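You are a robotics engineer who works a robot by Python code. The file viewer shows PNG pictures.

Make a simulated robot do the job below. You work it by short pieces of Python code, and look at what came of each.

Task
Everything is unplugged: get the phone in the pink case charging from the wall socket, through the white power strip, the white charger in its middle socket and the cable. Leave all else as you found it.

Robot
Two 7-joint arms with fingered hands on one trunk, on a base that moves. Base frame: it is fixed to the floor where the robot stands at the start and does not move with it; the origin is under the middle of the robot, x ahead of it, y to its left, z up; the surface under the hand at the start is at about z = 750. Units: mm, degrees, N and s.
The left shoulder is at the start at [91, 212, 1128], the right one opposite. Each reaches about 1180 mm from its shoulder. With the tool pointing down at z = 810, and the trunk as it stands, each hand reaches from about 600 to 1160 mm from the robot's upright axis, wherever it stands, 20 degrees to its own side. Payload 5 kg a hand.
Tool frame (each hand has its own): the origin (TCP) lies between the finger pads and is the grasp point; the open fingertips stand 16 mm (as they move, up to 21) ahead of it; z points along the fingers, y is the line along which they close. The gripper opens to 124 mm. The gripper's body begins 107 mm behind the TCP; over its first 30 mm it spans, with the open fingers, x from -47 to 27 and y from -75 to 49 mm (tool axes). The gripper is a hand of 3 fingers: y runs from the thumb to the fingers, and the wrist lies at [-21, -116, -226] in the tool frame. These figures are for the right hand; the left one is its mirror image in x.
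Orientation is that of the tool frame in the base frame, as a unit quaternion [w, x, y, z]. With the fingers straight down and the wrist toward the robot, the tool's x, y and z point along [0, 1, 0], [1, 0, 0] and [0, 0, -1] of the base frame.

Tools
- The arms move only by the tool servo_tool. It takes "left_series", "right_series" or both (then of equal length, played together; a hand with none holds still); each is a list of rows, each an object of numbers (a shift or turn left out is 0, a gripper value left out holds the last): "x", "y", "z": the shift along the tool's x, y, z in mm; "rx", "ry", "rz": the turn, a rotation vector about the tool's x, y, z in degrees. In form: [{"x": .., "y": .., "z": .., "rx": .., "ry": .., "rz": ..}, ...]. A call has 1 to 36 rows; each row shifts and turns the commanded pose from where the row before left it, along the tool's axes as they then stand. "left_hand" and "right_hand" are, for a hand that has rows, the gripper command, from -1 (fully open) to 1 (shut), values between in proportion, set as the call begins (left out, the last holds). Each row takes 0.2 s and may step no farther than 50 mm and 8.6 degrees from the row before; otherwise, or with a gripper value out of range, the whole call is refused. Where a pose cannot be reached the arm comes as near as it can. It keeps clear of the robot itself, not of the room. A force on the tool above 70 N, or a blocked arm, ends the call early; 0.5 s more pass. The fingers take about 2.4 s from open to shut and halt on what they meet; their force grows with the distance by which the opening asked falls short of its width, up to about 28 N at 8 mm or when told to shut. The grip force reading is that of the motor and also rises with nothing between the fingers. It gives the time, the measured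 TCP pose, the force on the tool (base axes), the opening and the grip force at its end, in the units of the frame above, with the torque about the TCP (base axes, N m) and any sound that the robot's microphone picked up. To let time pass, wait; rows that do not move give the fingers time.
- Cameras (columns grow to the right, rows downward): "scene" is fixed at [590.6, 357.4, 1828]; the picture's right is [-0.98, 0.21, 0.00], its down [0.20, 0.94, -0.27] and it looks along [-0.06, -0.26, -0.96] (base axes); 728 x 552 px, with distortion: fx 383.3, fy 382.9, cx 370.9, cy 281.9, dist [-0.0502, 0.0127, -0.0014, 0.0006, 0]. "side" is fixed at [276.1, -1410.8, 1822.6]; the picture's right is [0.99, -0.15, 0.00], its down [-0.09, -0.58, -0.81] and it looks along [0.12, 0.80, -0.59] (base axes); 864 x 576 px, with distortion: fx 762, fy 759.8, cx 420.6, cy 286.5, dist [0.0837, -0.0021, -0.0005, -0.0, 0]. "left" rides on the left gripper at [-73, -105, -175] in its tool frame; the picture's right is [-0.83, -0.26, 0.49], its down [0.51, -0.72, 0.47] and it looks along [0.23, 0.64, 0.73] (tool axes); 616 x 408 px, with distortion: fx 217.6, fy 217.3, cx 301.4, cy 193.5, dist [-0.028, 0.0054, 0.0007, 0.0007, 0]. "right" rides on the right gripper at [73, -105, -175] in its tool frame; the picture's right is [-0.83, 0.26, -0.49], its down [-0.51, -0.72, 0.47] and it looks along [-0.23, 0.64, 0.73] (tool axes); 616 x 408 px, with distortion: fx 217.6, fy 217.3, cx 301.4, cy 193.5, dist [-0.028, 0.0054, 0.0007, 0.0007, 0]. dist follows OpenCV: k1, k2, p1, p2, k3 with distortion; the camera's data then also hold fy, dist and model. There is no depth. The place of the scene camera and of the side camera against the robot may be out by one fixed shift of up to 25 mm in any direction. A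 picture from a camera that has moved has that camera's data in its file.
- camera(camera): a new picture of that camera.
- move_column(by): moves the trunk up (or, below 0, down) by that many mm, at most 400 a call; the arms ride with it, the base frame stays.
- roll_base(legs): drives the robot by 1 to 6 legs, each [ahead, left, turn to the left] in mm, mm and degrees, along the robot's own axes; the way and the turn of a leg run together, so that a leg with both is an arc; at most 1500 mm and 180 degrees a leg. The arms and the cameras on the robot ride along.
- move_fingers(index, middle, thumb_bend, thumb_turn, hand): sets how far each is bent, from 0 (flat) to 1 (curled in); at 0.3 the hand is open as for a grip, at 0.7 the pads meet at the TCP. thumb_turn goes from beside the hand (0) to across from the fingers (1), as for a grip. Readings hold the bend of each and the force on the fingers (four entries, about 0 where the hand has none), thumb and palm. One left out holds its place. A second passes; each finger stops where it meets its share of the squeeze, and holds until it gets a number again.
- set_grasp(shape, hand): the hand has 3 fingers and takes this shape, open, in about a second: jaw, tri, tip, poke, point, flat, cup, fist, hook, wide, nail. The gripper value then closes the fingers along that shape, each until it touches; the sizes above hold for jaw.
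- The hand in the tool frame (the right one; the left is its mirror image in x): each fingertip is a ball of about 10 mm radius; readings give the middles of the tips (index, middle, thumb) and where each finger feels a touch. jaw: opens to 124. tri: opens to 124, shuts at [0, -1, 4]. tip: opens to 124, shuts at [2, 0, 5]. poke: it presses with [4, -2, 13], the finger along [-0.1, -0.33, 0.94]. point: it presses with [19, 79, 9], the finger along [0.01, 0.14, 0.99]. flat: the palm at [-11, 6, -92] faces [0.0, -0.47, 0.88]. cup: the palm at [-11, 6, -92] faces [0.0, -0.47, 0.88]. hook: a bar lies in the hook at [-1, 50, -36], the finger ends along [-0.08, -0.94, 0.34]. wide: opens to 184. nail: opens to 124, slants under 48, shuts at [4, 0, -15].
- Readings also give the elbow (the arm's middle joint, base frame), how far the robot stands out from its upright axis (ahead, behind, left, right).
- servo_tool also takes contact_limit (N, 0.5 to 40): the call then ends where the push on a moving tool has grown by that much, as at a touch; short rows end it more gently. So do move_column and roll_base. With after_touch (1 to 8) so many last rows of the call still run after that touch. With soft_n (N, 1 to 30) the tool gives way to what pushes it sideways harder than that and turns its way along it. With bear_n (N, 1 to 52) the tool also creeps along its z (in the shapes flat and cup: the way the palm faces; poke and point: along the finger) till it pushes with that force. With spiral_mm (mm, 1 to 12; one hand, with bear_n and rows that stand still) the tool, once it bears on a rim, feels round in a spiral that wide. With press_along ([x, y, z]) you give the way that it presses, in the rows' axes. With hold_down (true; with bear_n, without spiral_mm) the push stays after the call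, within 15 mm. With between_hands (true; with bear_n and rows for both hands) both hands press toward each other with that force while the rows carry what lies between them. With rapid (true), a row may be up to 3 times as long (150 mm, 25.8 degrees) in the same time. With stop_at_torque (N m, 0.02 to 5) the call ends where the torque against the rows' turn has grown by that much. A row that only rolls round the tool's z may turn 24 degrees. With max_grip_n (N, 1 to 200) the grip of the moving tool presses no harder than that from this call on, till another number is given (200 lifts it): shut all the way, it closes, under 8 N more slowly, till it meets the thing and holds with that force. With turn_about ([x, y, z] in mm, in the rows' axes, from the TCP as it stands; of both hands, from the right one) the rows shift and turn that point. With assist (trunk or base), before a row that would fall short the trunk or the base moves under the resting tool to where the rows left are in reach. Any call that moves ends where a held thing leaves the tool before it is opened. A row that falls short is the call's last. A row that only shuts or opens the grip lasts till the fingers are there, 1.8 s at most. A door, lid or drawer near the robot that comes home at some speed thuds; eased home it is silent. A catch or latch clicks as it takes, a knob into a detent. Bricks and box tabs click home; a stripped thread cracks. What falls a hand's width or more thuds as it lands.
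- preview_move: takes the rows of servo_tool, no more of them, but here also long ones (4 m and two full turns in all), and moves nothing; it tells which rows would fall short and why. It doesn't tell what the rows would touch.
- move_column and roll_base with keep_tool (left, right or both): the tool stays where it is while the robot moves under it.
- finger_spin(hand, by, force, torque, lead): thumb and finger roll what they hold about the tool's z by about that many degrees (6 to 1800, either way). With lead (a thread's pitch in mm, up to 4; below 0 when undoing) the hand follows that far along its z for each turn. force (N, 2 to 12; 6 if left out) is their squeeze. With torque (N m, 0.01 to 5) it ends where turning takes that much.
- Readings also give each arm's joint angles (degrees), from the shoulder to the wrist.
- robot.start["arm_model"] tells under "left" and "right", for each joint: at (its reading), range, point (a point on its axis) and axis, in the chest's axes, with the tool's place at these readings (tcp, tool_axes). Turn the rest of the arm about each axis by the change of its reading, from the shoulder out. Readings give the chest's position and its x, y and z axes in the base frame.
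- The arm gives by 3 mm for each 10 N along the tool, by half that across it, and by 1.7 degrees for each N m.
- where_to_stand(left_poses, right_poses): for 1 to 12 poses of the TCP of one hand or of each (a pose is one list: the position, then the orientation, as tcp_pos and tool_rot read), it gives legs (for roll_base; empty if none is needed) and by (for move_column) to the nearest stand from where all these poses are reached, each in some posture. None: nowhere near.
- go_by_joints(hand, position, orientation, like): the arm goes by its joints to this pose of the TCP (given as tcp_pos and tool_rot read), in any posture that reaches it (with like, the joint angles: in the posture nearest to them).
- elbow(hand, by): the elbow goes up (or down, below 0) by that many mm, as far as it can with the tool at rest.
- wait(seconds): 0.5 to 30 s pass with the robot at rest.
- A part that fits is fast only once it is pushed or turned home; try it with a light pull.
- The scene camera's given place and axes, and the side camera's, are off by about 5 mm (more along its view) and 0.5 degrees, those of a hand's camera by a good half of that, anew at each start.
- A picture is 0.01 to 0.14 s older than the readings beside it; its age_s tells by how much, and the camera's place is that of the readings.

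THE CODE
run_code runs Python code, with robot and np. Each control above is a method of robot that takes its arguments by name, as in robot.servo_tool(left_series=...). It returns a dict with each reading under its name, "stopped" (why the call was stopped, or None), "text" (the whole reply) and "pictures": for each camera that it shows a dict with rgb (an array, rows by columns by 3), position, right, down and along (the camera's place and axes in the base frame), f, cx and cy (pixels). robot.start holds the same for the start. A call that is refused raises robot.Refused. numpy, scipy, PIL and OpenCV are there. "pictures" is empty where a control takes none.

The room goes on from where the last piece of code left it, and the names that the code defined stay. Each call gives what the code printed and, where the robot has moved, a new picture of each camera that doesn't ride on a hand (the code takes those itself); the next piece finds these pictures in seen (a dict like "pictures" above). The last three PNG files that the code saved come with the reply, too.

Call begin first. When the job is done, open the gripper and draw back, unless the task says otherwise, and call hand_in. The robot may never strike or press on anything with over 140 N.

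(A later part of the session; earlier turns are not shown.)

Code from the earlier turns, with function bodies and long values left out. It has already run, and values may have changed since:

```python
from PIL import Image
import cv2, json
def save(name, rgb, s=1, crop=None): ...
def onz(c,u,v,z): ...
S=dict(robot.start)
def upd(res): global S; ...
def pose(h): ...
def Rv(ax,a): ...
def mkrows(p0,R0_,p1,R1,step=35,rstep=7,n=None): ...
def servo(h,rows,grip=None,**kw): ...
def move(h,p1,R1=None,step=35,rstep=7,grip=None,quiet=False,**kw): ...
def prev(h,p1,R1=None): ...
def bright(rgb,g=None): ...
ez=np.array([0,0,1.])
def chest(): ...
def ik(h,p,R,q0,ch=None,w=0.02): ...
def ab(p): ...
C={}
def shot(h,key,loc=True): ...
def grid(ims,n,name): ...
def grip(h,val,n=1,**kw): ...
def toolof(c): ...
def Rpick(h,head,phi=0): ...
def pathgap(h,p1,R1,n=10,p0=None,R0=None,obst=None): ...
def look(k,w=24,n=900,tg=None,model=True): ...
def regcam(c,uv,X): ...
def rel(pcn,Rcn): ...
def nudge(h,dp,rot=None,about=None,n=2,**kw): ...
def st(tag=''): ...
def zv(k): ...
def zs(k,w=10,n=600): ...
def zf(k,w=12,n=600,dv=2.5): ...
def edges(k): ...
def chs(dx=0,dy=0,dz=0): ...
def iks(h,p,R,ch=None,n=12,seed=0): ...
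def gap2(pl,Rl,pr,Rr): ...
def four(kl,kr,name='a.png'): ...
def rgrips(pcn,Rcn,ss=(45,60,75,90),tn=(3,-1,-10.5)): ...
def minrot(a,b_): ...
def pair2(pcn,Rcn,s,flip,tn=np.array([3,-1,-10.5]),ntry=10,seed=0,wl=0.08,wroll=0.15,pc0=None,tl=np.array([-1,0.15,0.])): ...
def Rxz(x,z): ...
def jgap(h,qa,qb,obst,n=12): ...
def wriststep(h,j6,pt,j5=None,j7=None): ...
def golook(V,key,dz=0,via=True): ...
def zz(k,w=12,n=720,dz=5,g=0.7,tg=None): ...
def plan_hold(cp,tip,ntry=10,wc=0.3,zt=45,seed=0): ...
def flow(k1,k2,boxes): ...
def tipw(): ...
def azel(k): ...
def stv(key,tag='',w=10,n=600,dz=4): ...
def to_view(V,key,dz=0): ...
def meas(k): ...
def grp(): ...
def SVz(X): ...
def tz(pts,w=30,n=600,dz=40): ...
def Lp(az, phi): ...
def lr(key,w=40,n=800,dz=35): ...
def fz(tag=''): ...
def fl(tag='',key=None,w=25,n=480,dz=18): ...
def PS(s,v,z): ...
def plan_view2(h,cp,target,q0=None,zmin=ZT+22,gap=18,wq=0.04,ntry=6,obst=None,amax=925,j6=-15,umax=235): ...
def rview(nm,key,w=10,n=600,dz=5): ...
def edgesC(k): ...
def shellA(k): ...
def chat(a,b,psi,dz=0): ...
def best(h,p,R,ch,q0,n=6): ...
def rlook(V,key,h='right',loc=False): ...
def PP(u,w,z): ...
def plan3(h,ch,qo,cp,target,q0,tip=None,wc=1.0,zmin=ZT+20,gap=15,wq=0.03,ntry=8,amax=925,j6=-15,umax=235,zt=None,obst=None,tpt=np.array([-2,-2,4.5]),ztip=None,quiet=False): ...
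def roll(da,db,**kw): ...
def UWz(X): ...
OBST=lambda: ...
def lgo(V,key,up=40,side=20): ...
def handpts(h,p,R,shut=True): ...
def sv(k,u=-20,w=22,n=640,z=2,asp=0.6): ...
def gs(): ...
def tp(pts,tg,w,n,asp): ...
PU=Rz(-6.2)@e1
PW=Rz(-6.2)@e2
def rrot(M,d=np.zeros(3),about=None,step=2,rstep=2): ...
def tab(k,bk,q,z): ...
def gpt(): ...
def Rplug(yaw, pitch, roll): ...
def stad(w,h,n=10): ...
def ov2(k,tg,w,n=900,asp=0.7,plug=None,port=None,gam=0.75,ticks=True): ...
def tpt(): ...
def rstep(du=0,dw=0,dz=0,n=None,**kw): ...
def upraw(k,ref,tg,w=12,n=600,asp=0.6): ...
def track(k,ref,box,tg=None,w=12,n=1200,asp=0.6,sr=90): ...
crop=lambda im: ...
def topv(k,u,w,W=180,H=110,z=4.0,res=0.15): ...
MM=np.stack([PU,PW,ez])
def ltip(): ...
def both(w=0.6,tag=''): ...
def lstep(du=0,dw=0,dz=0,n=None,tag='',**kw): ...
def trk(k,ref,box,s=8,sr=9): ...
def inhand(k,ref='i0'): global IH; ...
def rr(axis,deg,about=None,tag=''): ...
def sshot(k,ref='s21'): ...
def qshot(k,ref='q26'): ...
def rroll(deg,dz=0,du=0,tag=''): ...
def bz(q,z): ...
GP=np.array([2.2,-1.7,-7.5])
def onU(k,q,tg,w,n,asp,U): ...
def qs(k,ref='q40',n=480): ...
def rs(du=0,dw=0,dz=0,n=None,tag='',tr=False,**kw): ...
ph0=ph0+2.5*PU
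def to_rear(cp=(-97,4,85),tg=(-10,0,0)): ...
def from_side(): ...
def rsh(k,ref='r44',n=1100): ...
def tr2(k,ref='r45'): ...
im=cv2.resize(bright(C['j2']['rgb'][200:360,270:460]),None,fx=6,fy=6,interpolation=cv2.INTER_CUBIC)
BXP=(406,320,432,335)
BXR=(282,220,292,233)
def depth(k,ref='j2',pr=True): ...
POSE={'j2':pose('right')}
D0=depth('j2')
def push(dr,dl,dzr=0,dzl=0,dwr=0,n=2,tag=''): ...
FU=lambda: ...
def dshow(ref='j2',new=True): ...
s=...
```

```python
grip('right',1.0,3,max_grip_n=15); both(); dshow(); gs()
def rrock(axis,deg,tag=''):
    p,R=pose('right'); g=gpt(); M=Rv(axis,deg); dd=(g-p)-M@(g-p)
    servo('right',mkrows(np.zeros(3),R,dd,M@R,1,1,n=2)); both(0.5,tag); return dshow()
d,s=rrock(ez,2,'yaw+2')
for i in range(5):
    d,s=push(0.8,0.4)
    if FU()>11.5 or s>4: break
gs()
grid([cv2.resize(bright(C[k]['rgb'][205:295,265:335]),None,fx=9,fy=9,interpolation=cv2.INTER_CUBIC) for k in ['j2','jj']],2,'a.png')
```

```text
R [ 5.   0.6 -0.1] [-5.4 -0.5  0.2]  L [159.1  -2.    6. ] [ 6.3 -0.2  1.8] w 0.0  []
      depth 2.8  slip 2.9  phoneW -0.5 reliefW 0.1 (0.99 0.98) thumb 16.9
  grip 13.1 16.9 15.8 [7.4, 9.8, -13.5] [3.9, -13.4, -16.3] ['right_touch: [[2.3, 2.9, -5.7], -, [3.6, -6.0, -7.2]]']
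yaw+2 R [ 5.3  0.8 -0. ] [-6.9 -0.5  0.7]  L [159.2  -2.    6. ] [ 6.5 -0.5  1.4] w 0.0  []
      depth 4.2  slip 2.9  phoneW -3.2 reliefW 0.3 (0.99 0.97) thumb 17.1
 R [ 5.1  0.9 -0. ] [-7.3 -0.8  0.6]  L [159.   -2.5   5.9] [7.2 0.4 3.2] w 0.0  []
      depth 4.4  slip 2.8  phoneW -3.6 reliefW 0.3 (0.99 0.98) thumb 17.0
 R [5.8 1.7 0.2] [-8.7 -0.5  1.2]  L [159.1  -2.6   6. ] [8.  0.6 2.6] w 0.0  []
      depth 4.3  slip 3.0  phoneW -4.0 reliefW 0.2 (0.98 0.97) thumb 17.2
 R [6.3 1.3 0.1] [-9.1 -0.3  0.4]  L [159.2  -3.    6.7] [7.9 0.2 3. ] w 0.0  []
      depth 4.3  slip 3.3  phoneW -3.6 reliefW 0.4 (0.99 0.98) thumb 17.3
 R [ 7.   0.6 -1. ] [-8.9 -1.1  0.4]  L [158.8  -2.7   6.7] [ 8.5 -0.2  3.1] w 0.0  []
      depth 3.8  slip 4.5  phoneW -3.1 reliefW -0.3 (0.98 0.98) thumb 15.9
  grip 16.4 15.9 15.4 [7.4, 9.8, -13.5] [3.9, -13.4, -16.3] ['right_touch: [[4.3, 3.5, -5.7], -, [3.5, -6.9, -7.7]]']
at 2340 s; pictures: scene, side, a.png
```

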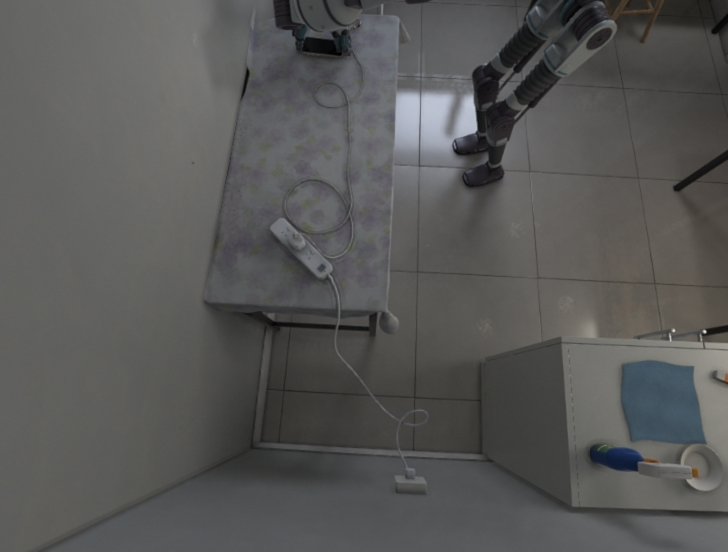

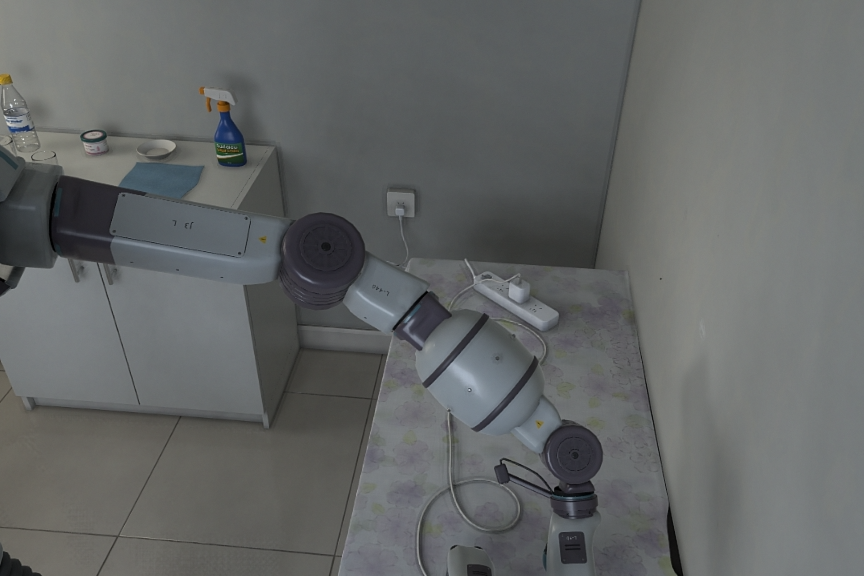

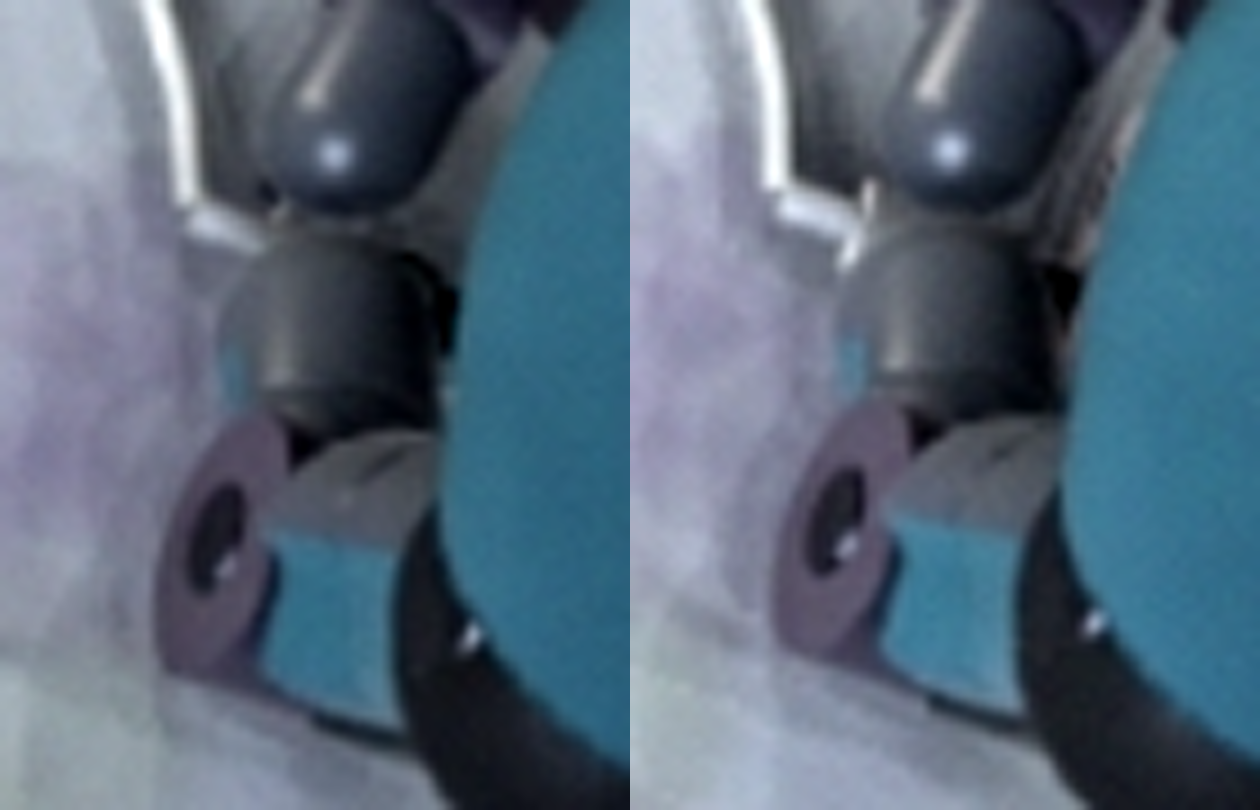

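```python
for i in range(8):
    if FU()<1.5: break
    push(-1.2 if FU()>3 else -0.7,-0.5)
grip('right',1.0,3,max_grip_n=6); both(); dshow()
lstep(3,0,2.5); lstep(3,0,8)
p,R=pose('left'); move('left',p+40*ez,R,step=12,quiet=True)
def to_side(cp=(-1,130,16),gap=9):
    V1=plan3('left',chest(),S['right_joint angles'],PP(*cp),PP(-5,0,0),[64,8,-58,46,-30,58,35],ntry=1,gap=gap,j6=120)
    w1=V1[0]+45*ez+15*PW+25*PU; assert pathgap('left',w1,V1[1])>10
    move('left',w1,V1[1],step=25,rstep=5,quiet=True); move('left',V1[0],V1[1],step=10,quiet=True); both(); return V1
to_side()
c=shot('left','s47',loc=False); print(UWz(c['position']))
Image.fromarray(ov2('s47',PP(-5,0,0),13,n=1200,asp=0.7,gam=0.8)).save('a.png')
```

```text
R [ 6.8  0.3 -0.9] [-7.6 -0.1  0.1]  L [158.6  -2.7   6.6] [ 8.  -0.3  2.5] w 0.0  []
      depth 4.1  slip 4.3  phoneW -2.8 reliefW -0.4 (0.98 0.98) thumb 15.6
 R [ 6.7  0.8 -0.7] [-5.8 -0.3 -0.8]  L [159.6  -2.5   7. ] [ 7.4 -0.5  3.3] w 0.0  []
      depth 4.2  slip 4.2  phoneW -2.9 reliefW -0.4 (0.98 0.98) thumb 15.3
 R [ 5.7 -0.2 -0.1] [-3.  -0.4 -0.4]  L [159.8  -2.6   7. ] [4.2 0.5 4.5] w 0.0  []
      depth 4.1  slip 4.2  phoneW -2.4 reliefW -0.4 (0.99 0.98) thumb 15.5
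 R [ 6.2 -0.1 -1. ] [-2.   0.  -0.6]  L [159.6  -2.7   6.9] [3.6 0.5 4.2] w 0.0  []
      depth 3.9  slip 4.0  phoneW -2.3 reliefW -0.5 (0.98 0.97) thumb 15.5
 R [ 4.7 -1.  -1.3] [-0.2 -0.6 -0.5]  L [159.2  -2.8   6.9] [2.1 0.8 4.3] w 0.0  []
      depth 4.4  slip 3.9  phoneW -2.8 reliefW -0.5 (0.98 0.97) thumb 15.8
 R [ 4.3 -0.3 -0.2] [-1.3 -0.2 -1. ]  L [159.2  -2.8   6.9] [2.2 0.7 4.4] w 1.2  []
      depth 4.2  slip 3.5  phoneW -3.2 reliefW -0.7 (0.98 0.97) thumb 8.3
 R [ 4.1 -0.7 -0.4] [-0.8 -0.2 -1.2]  L [160.6  -3.    7.5] [-0.  -0.1  0. ] w 1.3  []
 R [ 4.  -0.7 -0.6] [-0.2  0.  -0.5]  L [163.7  -2.   14.9] [ 0.  -0.  -0.5] w 1.3  []
   cost 0 cam [ -1. 130.  16.] tcp [151. -18.  54.] z [ 0.67 -0.6  -0.44] y [-0.17 -0.7   0.69] q [ 65.   9. -57.  45. -31.  58.  33.] gap 11 uv [458.  84.]
path gap 46 zmin 795 amax 804 rot 57
 R [ 4.1 -0.7 -0.7] [-0.1 -0.1 -0.9]  L [149.4 -28.4  53.8] [0.2 0.2 0.4] w 1.3  []
[ -1.8 127.8  18. ]
at 2360 s; pictures: scene, side, a.png
```

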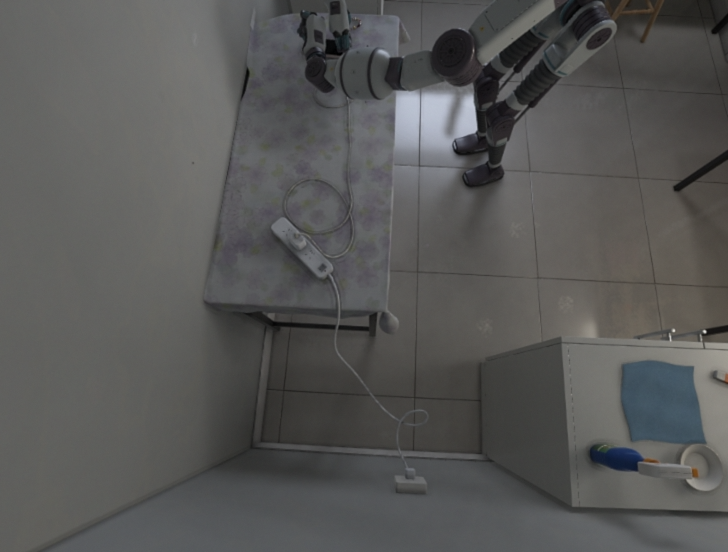

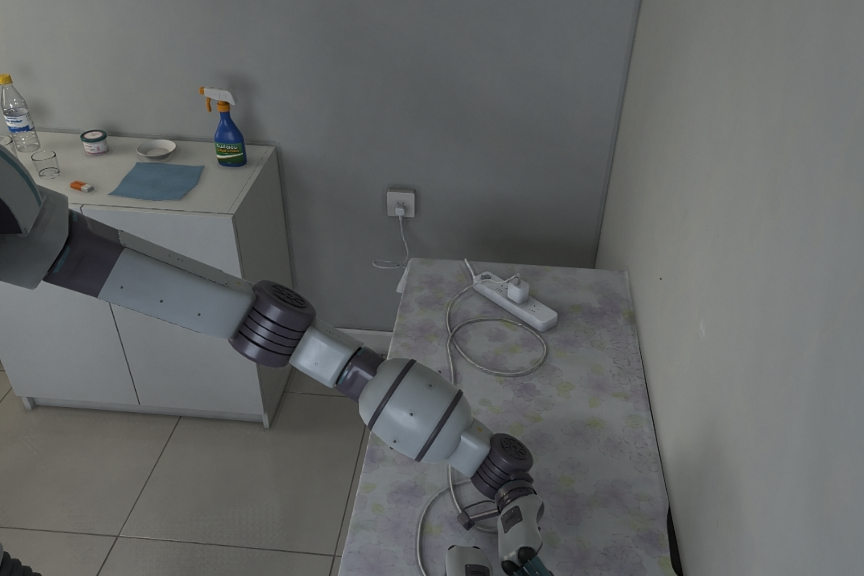

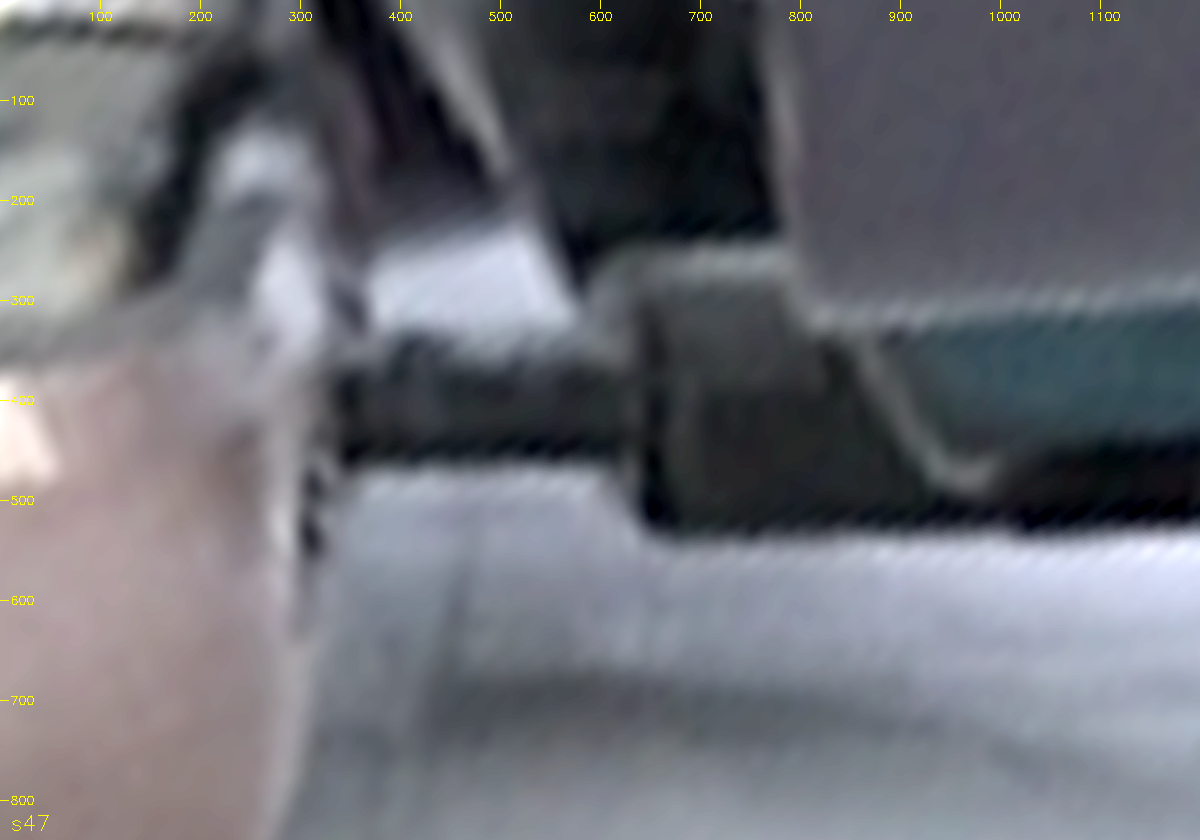

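```python
mouth=PP(1.0,-0.5,0)
rrot(Rv(ez,-4)@Rv(PW,-1),d=0.3*PU-0.3*ez,about=mouth,step=1,rstep=1); both(); gs()
c=shot('left','s48',loc=False); C['s48']=dict(C['s47'],rgb=c['rgb'])
Image.fromarray(ov2('s48',PP(-5,0,0),13,n=1200,asp=0.7,gam=0.8)).save('a.png')
q0=np.array(S['right_joint angles'])
for phi in [0,20,35,45,55,65]:
    R_=Rpick('right',-6.2,phi); p_=PP(-28,0,4)-R_@np.array([2,0,5.]); r=ik('right',p_,R_,q0); q0=r[0]; P_,r_=handpts('right',p_,R_)
    print(phi,(MM@R_[:,2]).round(2),np.round(r[0]),round(r[1],2),'cam',UWz(P_[10]),ab(P_[10]),'wrist',UWz(P_[9]))
```

```text
R [ 5.1  0.5 -0.4] [-0.6  0.2 -0.2]  L [149.4 -28.3  53.9] [-0.1  0.   0.1] w 1.2  []
  grip 8.4 6.9 6.3 [6.1, 9.6, -12.8] [3.3, -13.3, -16.0] ['right_touch: [[0.8, 3.3, -6.1], -, [1.8, -6.0, -8.1]]']
0 [ 0.  0. -1.] [ 68.  45. -73.  98.  76. -46. -27.] 0.01 cam [ -99. -105.  184.] [ 490.   -759.95  940.3 ] wrist [  -5. -116.  235.]
20 [ 0.34  0.   -0.94] [ 59.  46. -68. 108.  43. -44. -15.] 0.01 cam [-156.3 -105.   148.9] [ 433.05 -753.77  905.16] wrist [ -85.4 -116.   228.9]
35 [ 0.57  0.   -0.82] [ 51.  45. -64. 113.  19. -44. -10.] 0.01 cam [-189.4 -105.   110.7] [ 400.13 -750.19  867.02] wrist [-141.7 -116.   206.4]
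45 [ 0.71  0.   -0.71] [ 45.  44. -62. 114.   2. -44.  -7.] 0.0 cam [-205.5 -105.    81.1] [ 384.14 -748.45  837.37] wrist [-175.1 -116.   183.6]
55 [ 0.82  0.   -0.57] [ 39.  42. -59. 114. -14. -42.  -5.] 0.0 cam [-216.2 -105.    49.1] [ 373.51 -747.3   805.38] wrist [-204.  -116.   155.3]
65 [ 0.91  0.   -0.42] [ 34.  40. -57. 112. -31. -40.  -2.] 0.0 cam [-221.1 -105.    15.7] [ 368.57 -746.76  772.02] wrist [-227.6 -116.   122.5]
at 2365 s; pictures: scene, side, a.png
```

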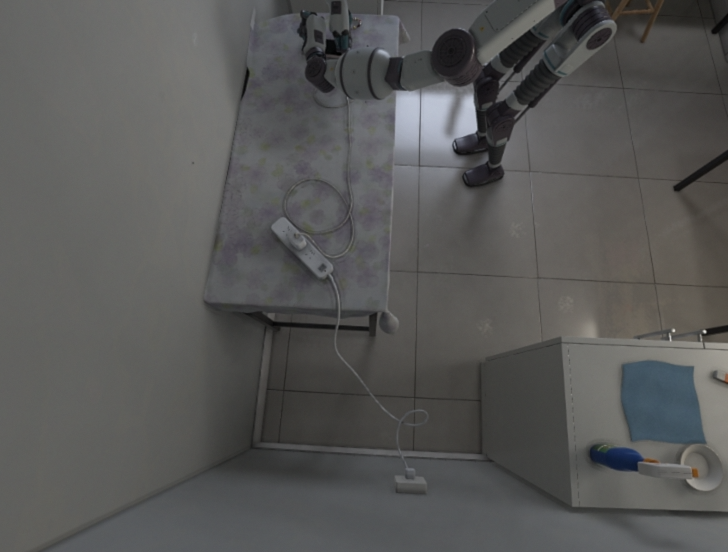

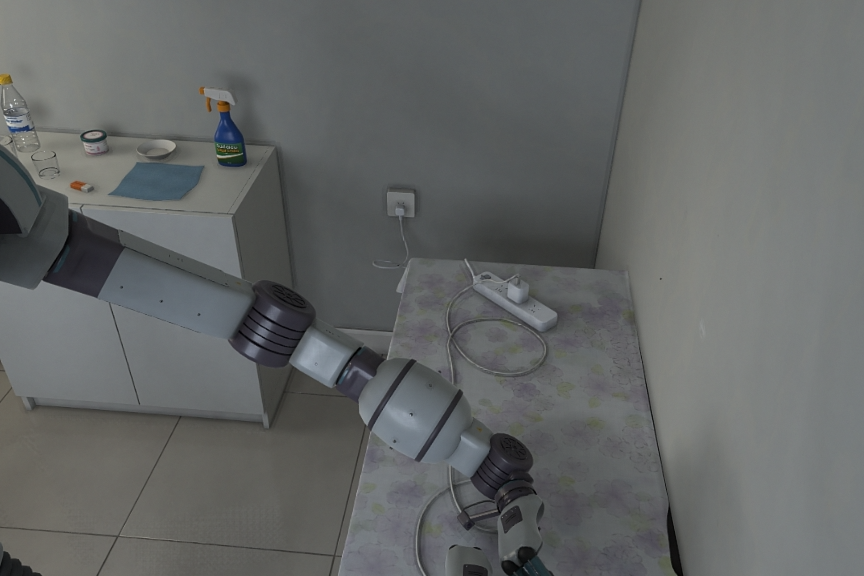

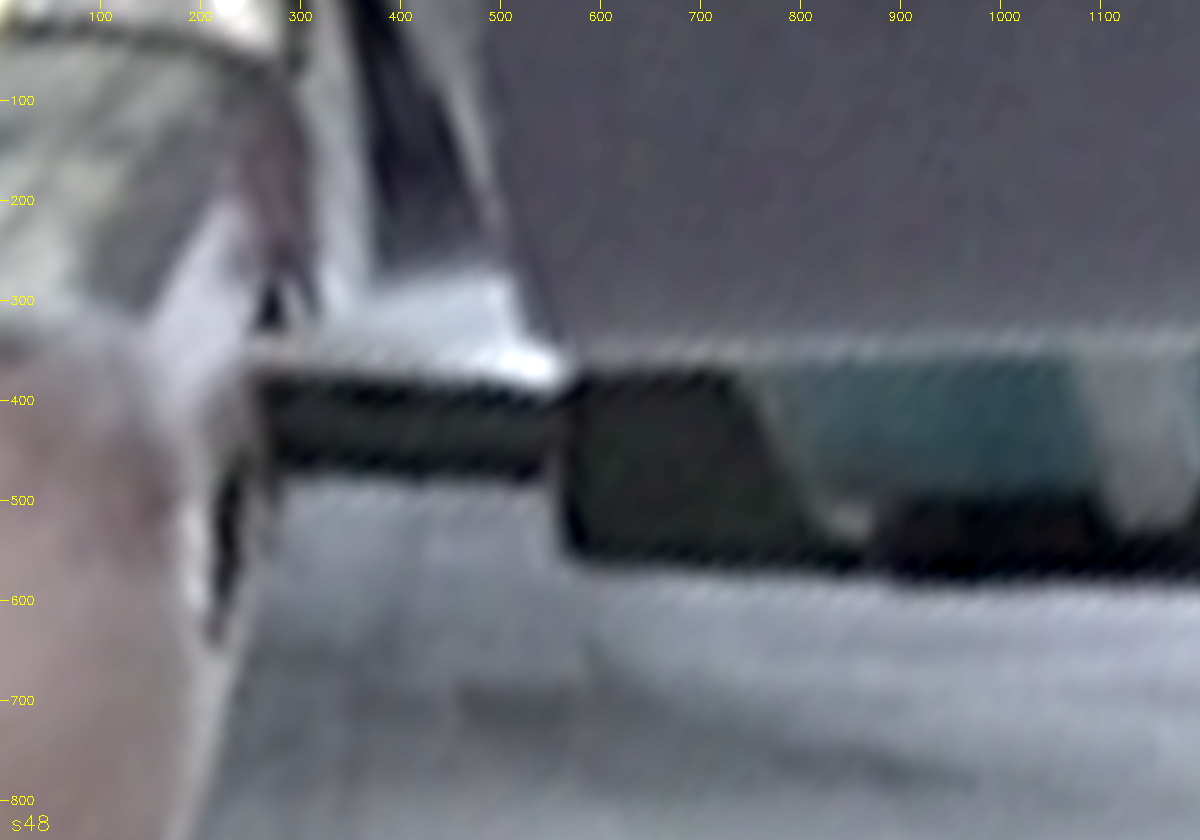

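```python
def ss(k,ref='s47',n=800):
    c=shot('left',k,loc=False); C[k]=dict(C[ref],rgb=c['rgb']); return ov2(k,PP(-12,0,0),20,n=n,asp=0.55,gam=0.8)
ims=[ss('s49')]
grip('right',1.0,3,max_grip_n=2); both(); gs(); ims.append(ss('s50'))
grip('right',0.90,4); both(); gs(); ims.append(ss('s51'))
upd(robot.wait(seconds=2)); ims.append(ss('s52')); cr=shot('right','j5',loc=False)
grid(ims,2,'a.png'); save('b.png',bright(cr['rgb']),8,(260,195,350,275))
```

```text
R [ 5.1  0.5 -0.3] [-0.6  0.3  0. ]  L [149.4 -28.3  53.9] [ 0.2  0.1 -0.1] w 2.6  []
  grip 3.0 3.3 1.7 [6.2, 10.8, -13.5] [3.2, -13.5, -16.1] ['right_touch: [[-0.2, 4.1, -6.4], -, [2.3, -5.2, -8.4]]']
 R [ 5.2  0.4 -0.3] [ 0.2  0.4 -0.4]  L [149.4 -28.4  53.9] [-0.2 -0.2  0.1] w 5.6  []
  grip 0.0 0.2 0.0 [5.6, 12.6, -14.1] [3.2, -13.5, -16.1] []
at 2376 s; pictures: scene, side, a.png, b.png
```

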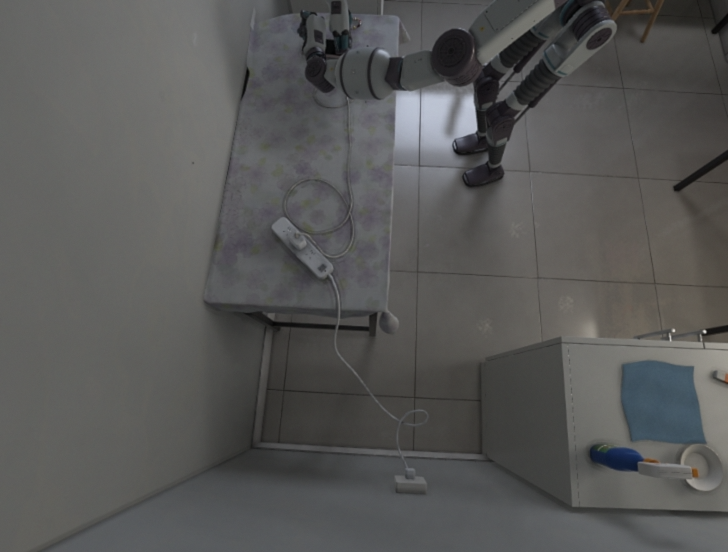

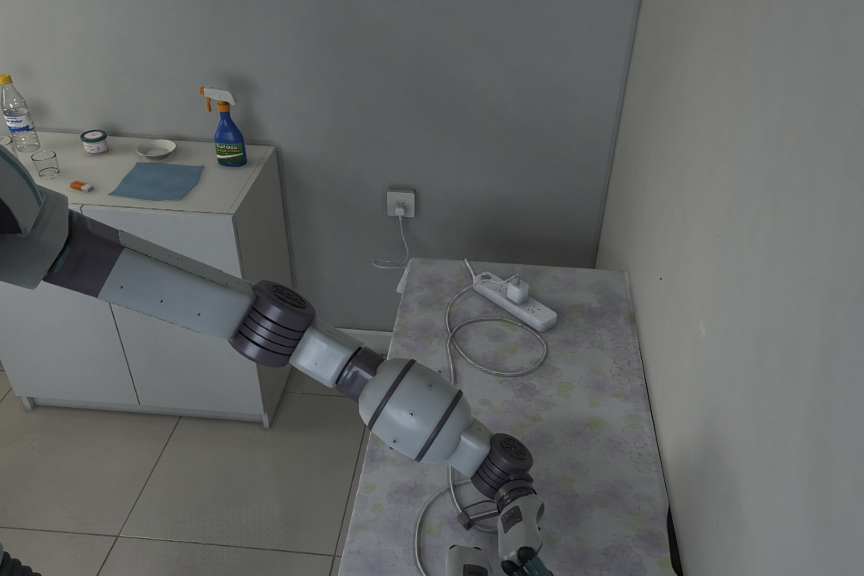

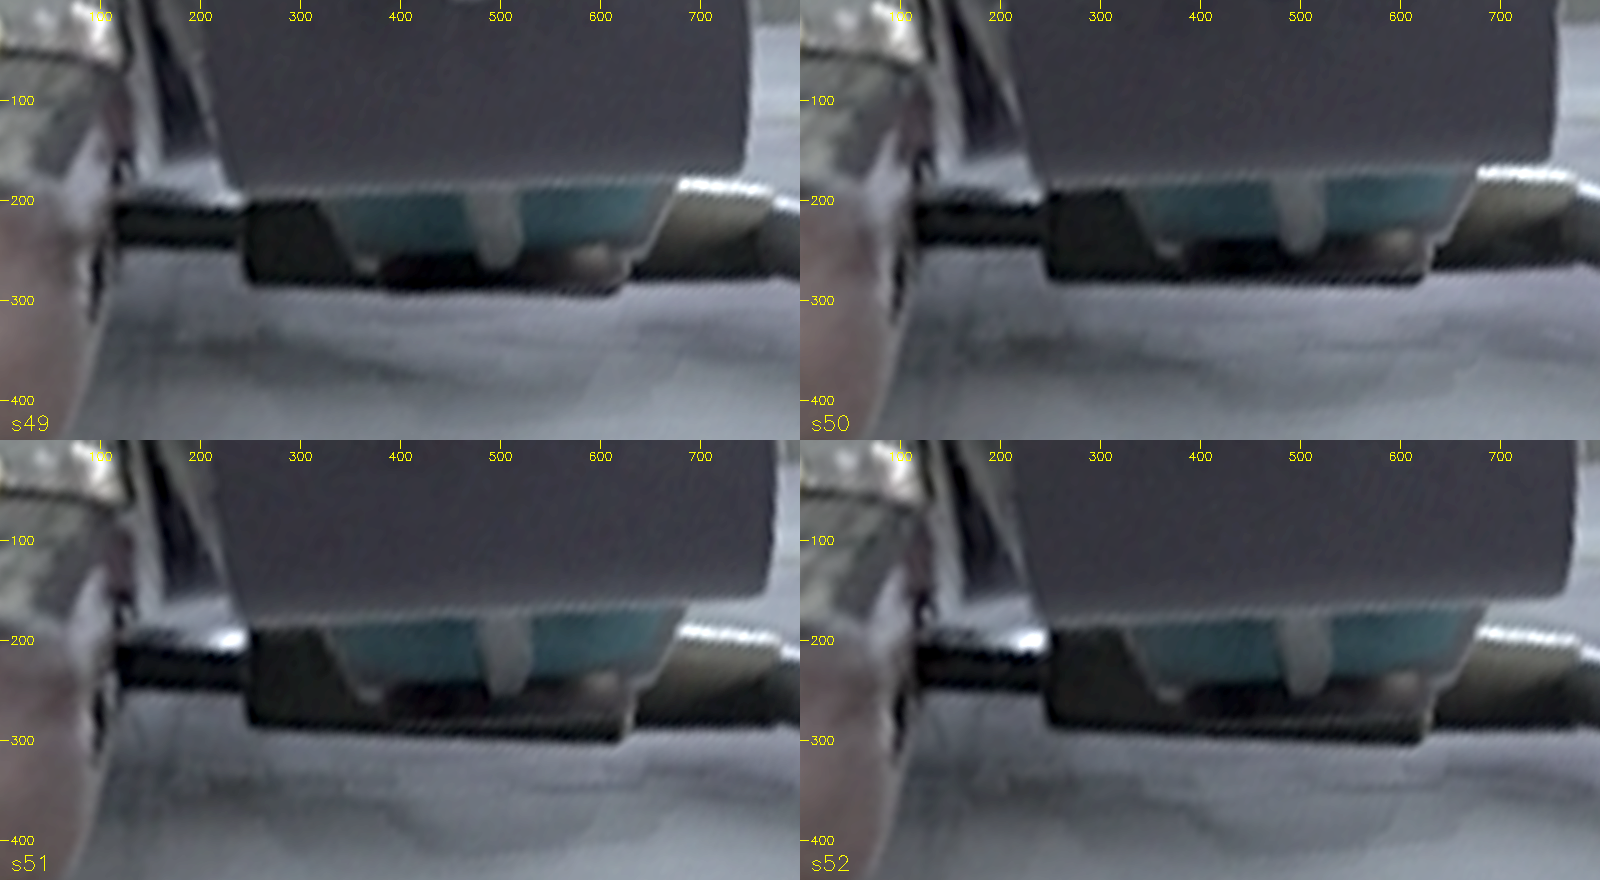

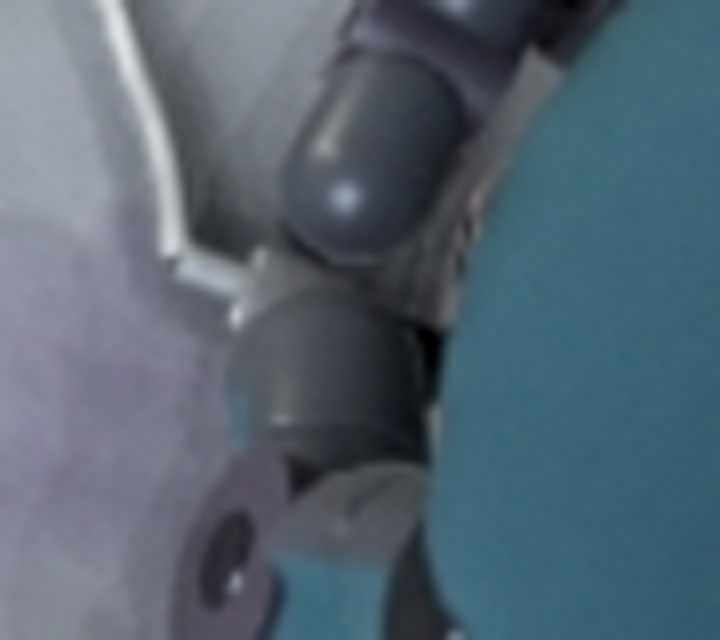

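```python
grip('right',0.72,4); both(); ims=[ss('s53')]
rs(-2,0,12,n=6); ims.append(ss('s54'))
p,R=pose('right'); move('right',p+35*ez-20*PU,R,step=12,quiet=True); both(); ims.append(ss('s55'))
cr=shot('right','j6',loc=False)
grid(ims+[topv('j6',-15,0,W=80,H=44,z=0,res=0.1)],2,'a.png')
Image.fromarray(ov2('s55',PP(-14,0,0),22,n=1400,asp=0.4,gam=0.8)).save('b.png')
```

```text
R [ 5.2  0.4 -0.3] [-0.2 -0.2  0.2]  L [149.4 -28.4  53.9] [-0.1 -0.2 -0.2] w 13.5  []
 R [ 3.2  0.5 11.1] [-0.1 -0.1  0.3]  L [149.4 -28.4  54. ] [-0.1  0.2 -0.1] w 13.5  []
 R [-16.2  -1.3  45.8] [0.2 0.1 0.2]  L [149.4 -28.3  53.9] [ 0.  -0.2  0.3] w 13.5  []
at 2386 s; pictures: scene, side, a.png, b.png
```

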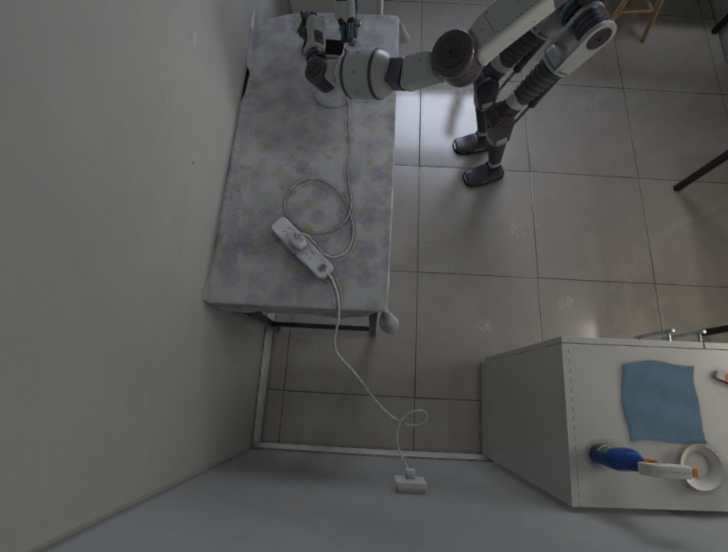

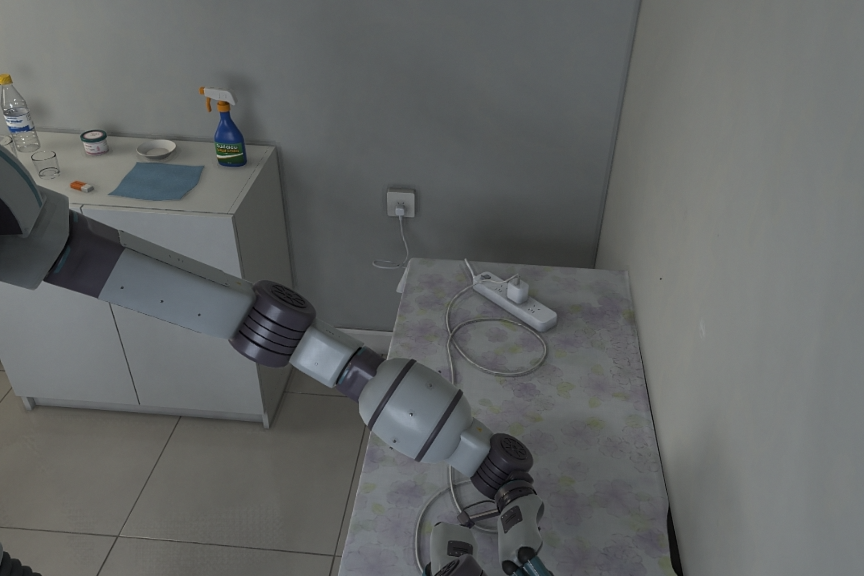

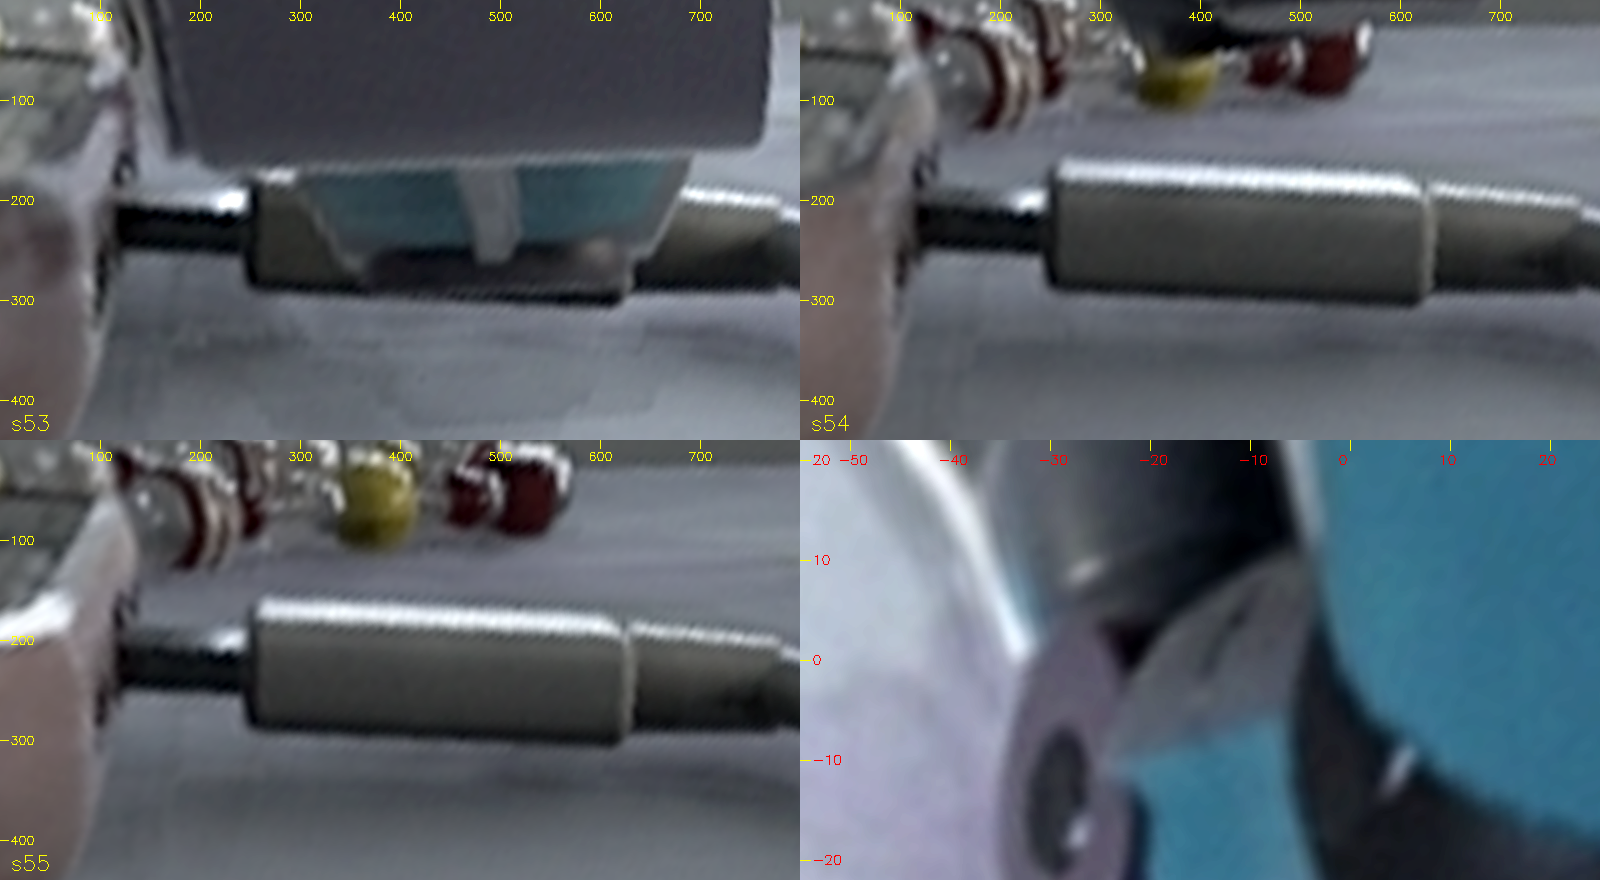

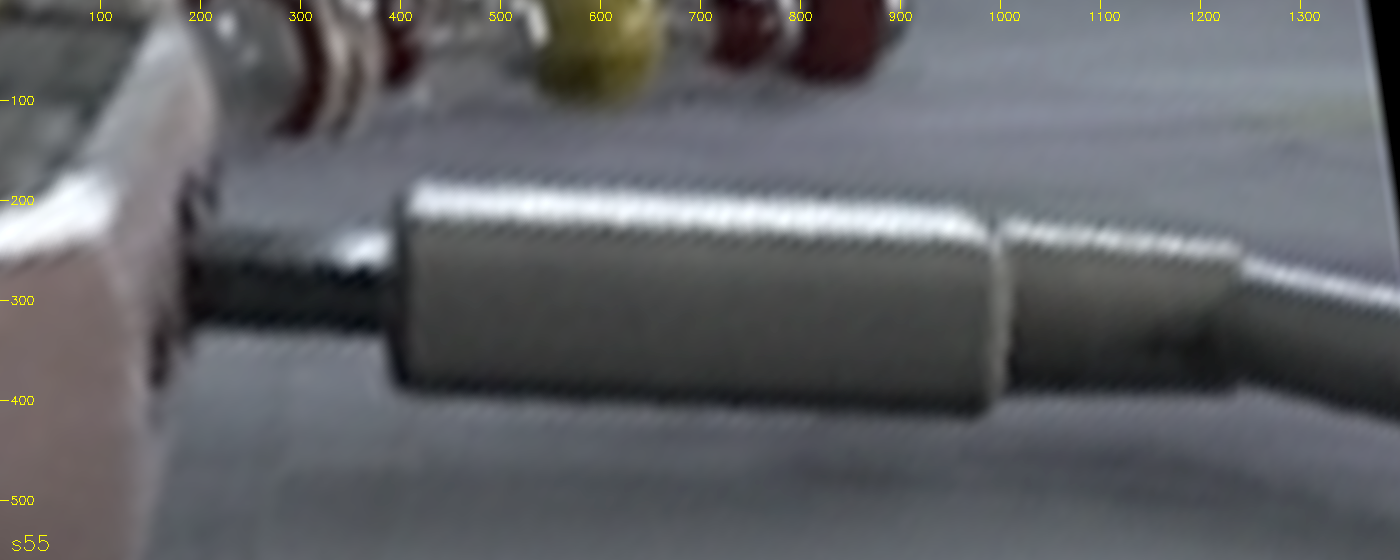

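```python
p,R=pose('right'); move('right',p+25*ez-25*PU,R,step=15,quiet=True)
upd(robot.set_grasp(shape='tip',hand='right')); upd(robot.wait(seconds=1.0))
grip('right',0.8,6,max_grip_n=10); print(S['right_width'],S['right_fingertips'])
t10=np.array(S['right_fingertips']); 
grip('right',0.6,6); print(S['right_width'],S['right_fingertips'])
RG=Rpick('right',-6.5,52); PC=(t10[0]+t10[2])/2; print(PC,(MM@RG@(t10[0]-t10[2])).round(1))
pg=PP(-24,-0.5,35)-RG@PC
print(pathgap('right',pg,RG)); prev('right',pg,RG)
```

```text
11.4 [[2.3, 16.2, 6.0], [-12.8, -3.7, -56.7], [0.0, -17.9, 3.8]]
22.5 [[1.5, 22.2, 4.3], [-12.8, -3.7, -56.7], [0.4, -23.0, 4.2]]
[ 1.15 -0.85  4.9 ] [ 0.5 34.1 -3.2]
path gap 34 zmin 773 amax 631 rot 62
33.745307386446925
every row is in reach
right fingertips at the last pose, as now bent (base frame): [[405.0, -763.0, 791.0], [359.0, -773.0, 841.0], [390.0, -805.0, 793.0]]
at 2397 s; pictures: scene, side
```

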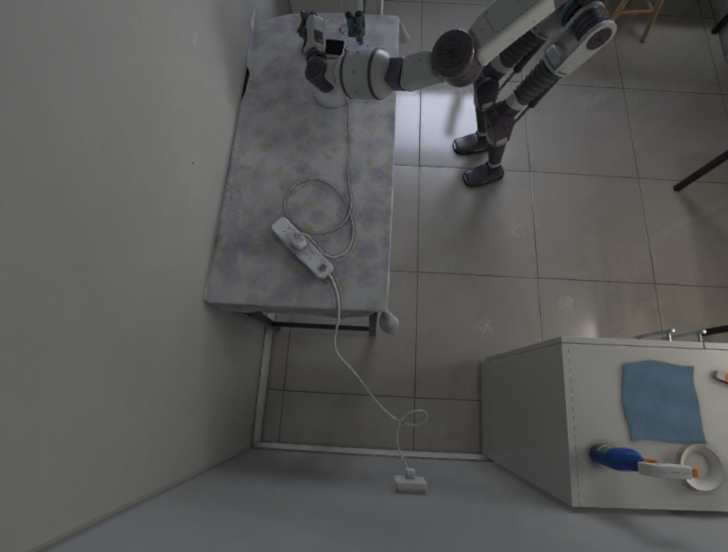

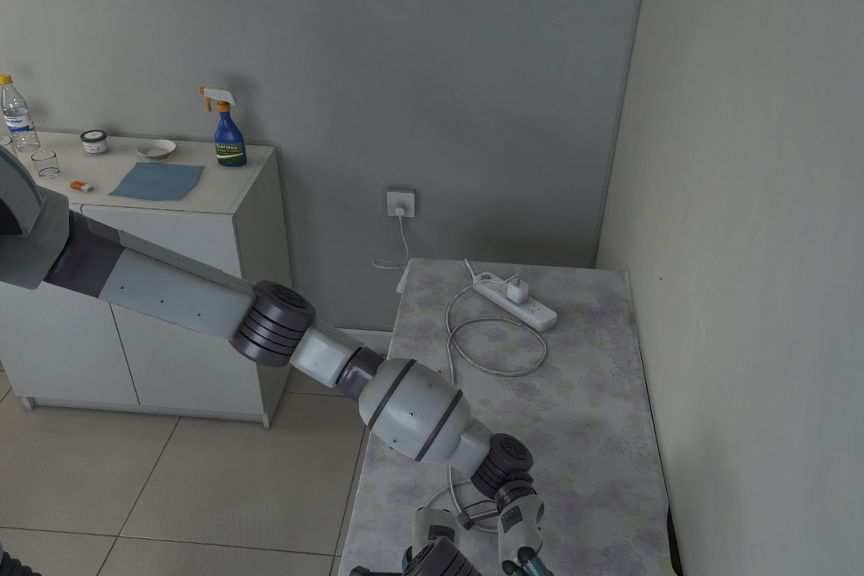

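```python
move('right',pg,RG,step=15,rstep=5)
def pct():
    p,R=pose('right'); return p+R@PC
tpt=pct
rs(0,0,-17,n=4)
cr=shot('right','k1',loc=False); cl=shot('left','s56',loc=False)
Image.fromarray(ov2('s56',PP(-22,0,8),32,n=1100,asp=0.6,gam=0.8)).save('a.png')
Image.fromarray(ov2('k1',PP(-22,0,5),40,n=1100,asp=0.6,gam=0.8)).save('b.png')
```

```text
right t 2402.1 p [ 395.1 -782.6  795.2] y [ 0.35  0.94 -0.01] z [ 0.73 -0.28 -0.62] F [-0.5, -0.7, -0.7] w 22.5 g 0.1 J [49.3, 46.1, -67.5, 116.9, -7.4, -46.2, -0.4] el [-11.4, -1216.0, 1009.1] stop None
   err [-0.31 -0.76 -0.02] 0.41
 R [-23.9  -2.1  18.3] [ 0.4 -0.  -0.1]  L [149.4 -28.3  54. ] [ 0.2  0.2 -0.2] w 22.5  []
at 2404 s; pictures: scene, side, a.png, b.png
```

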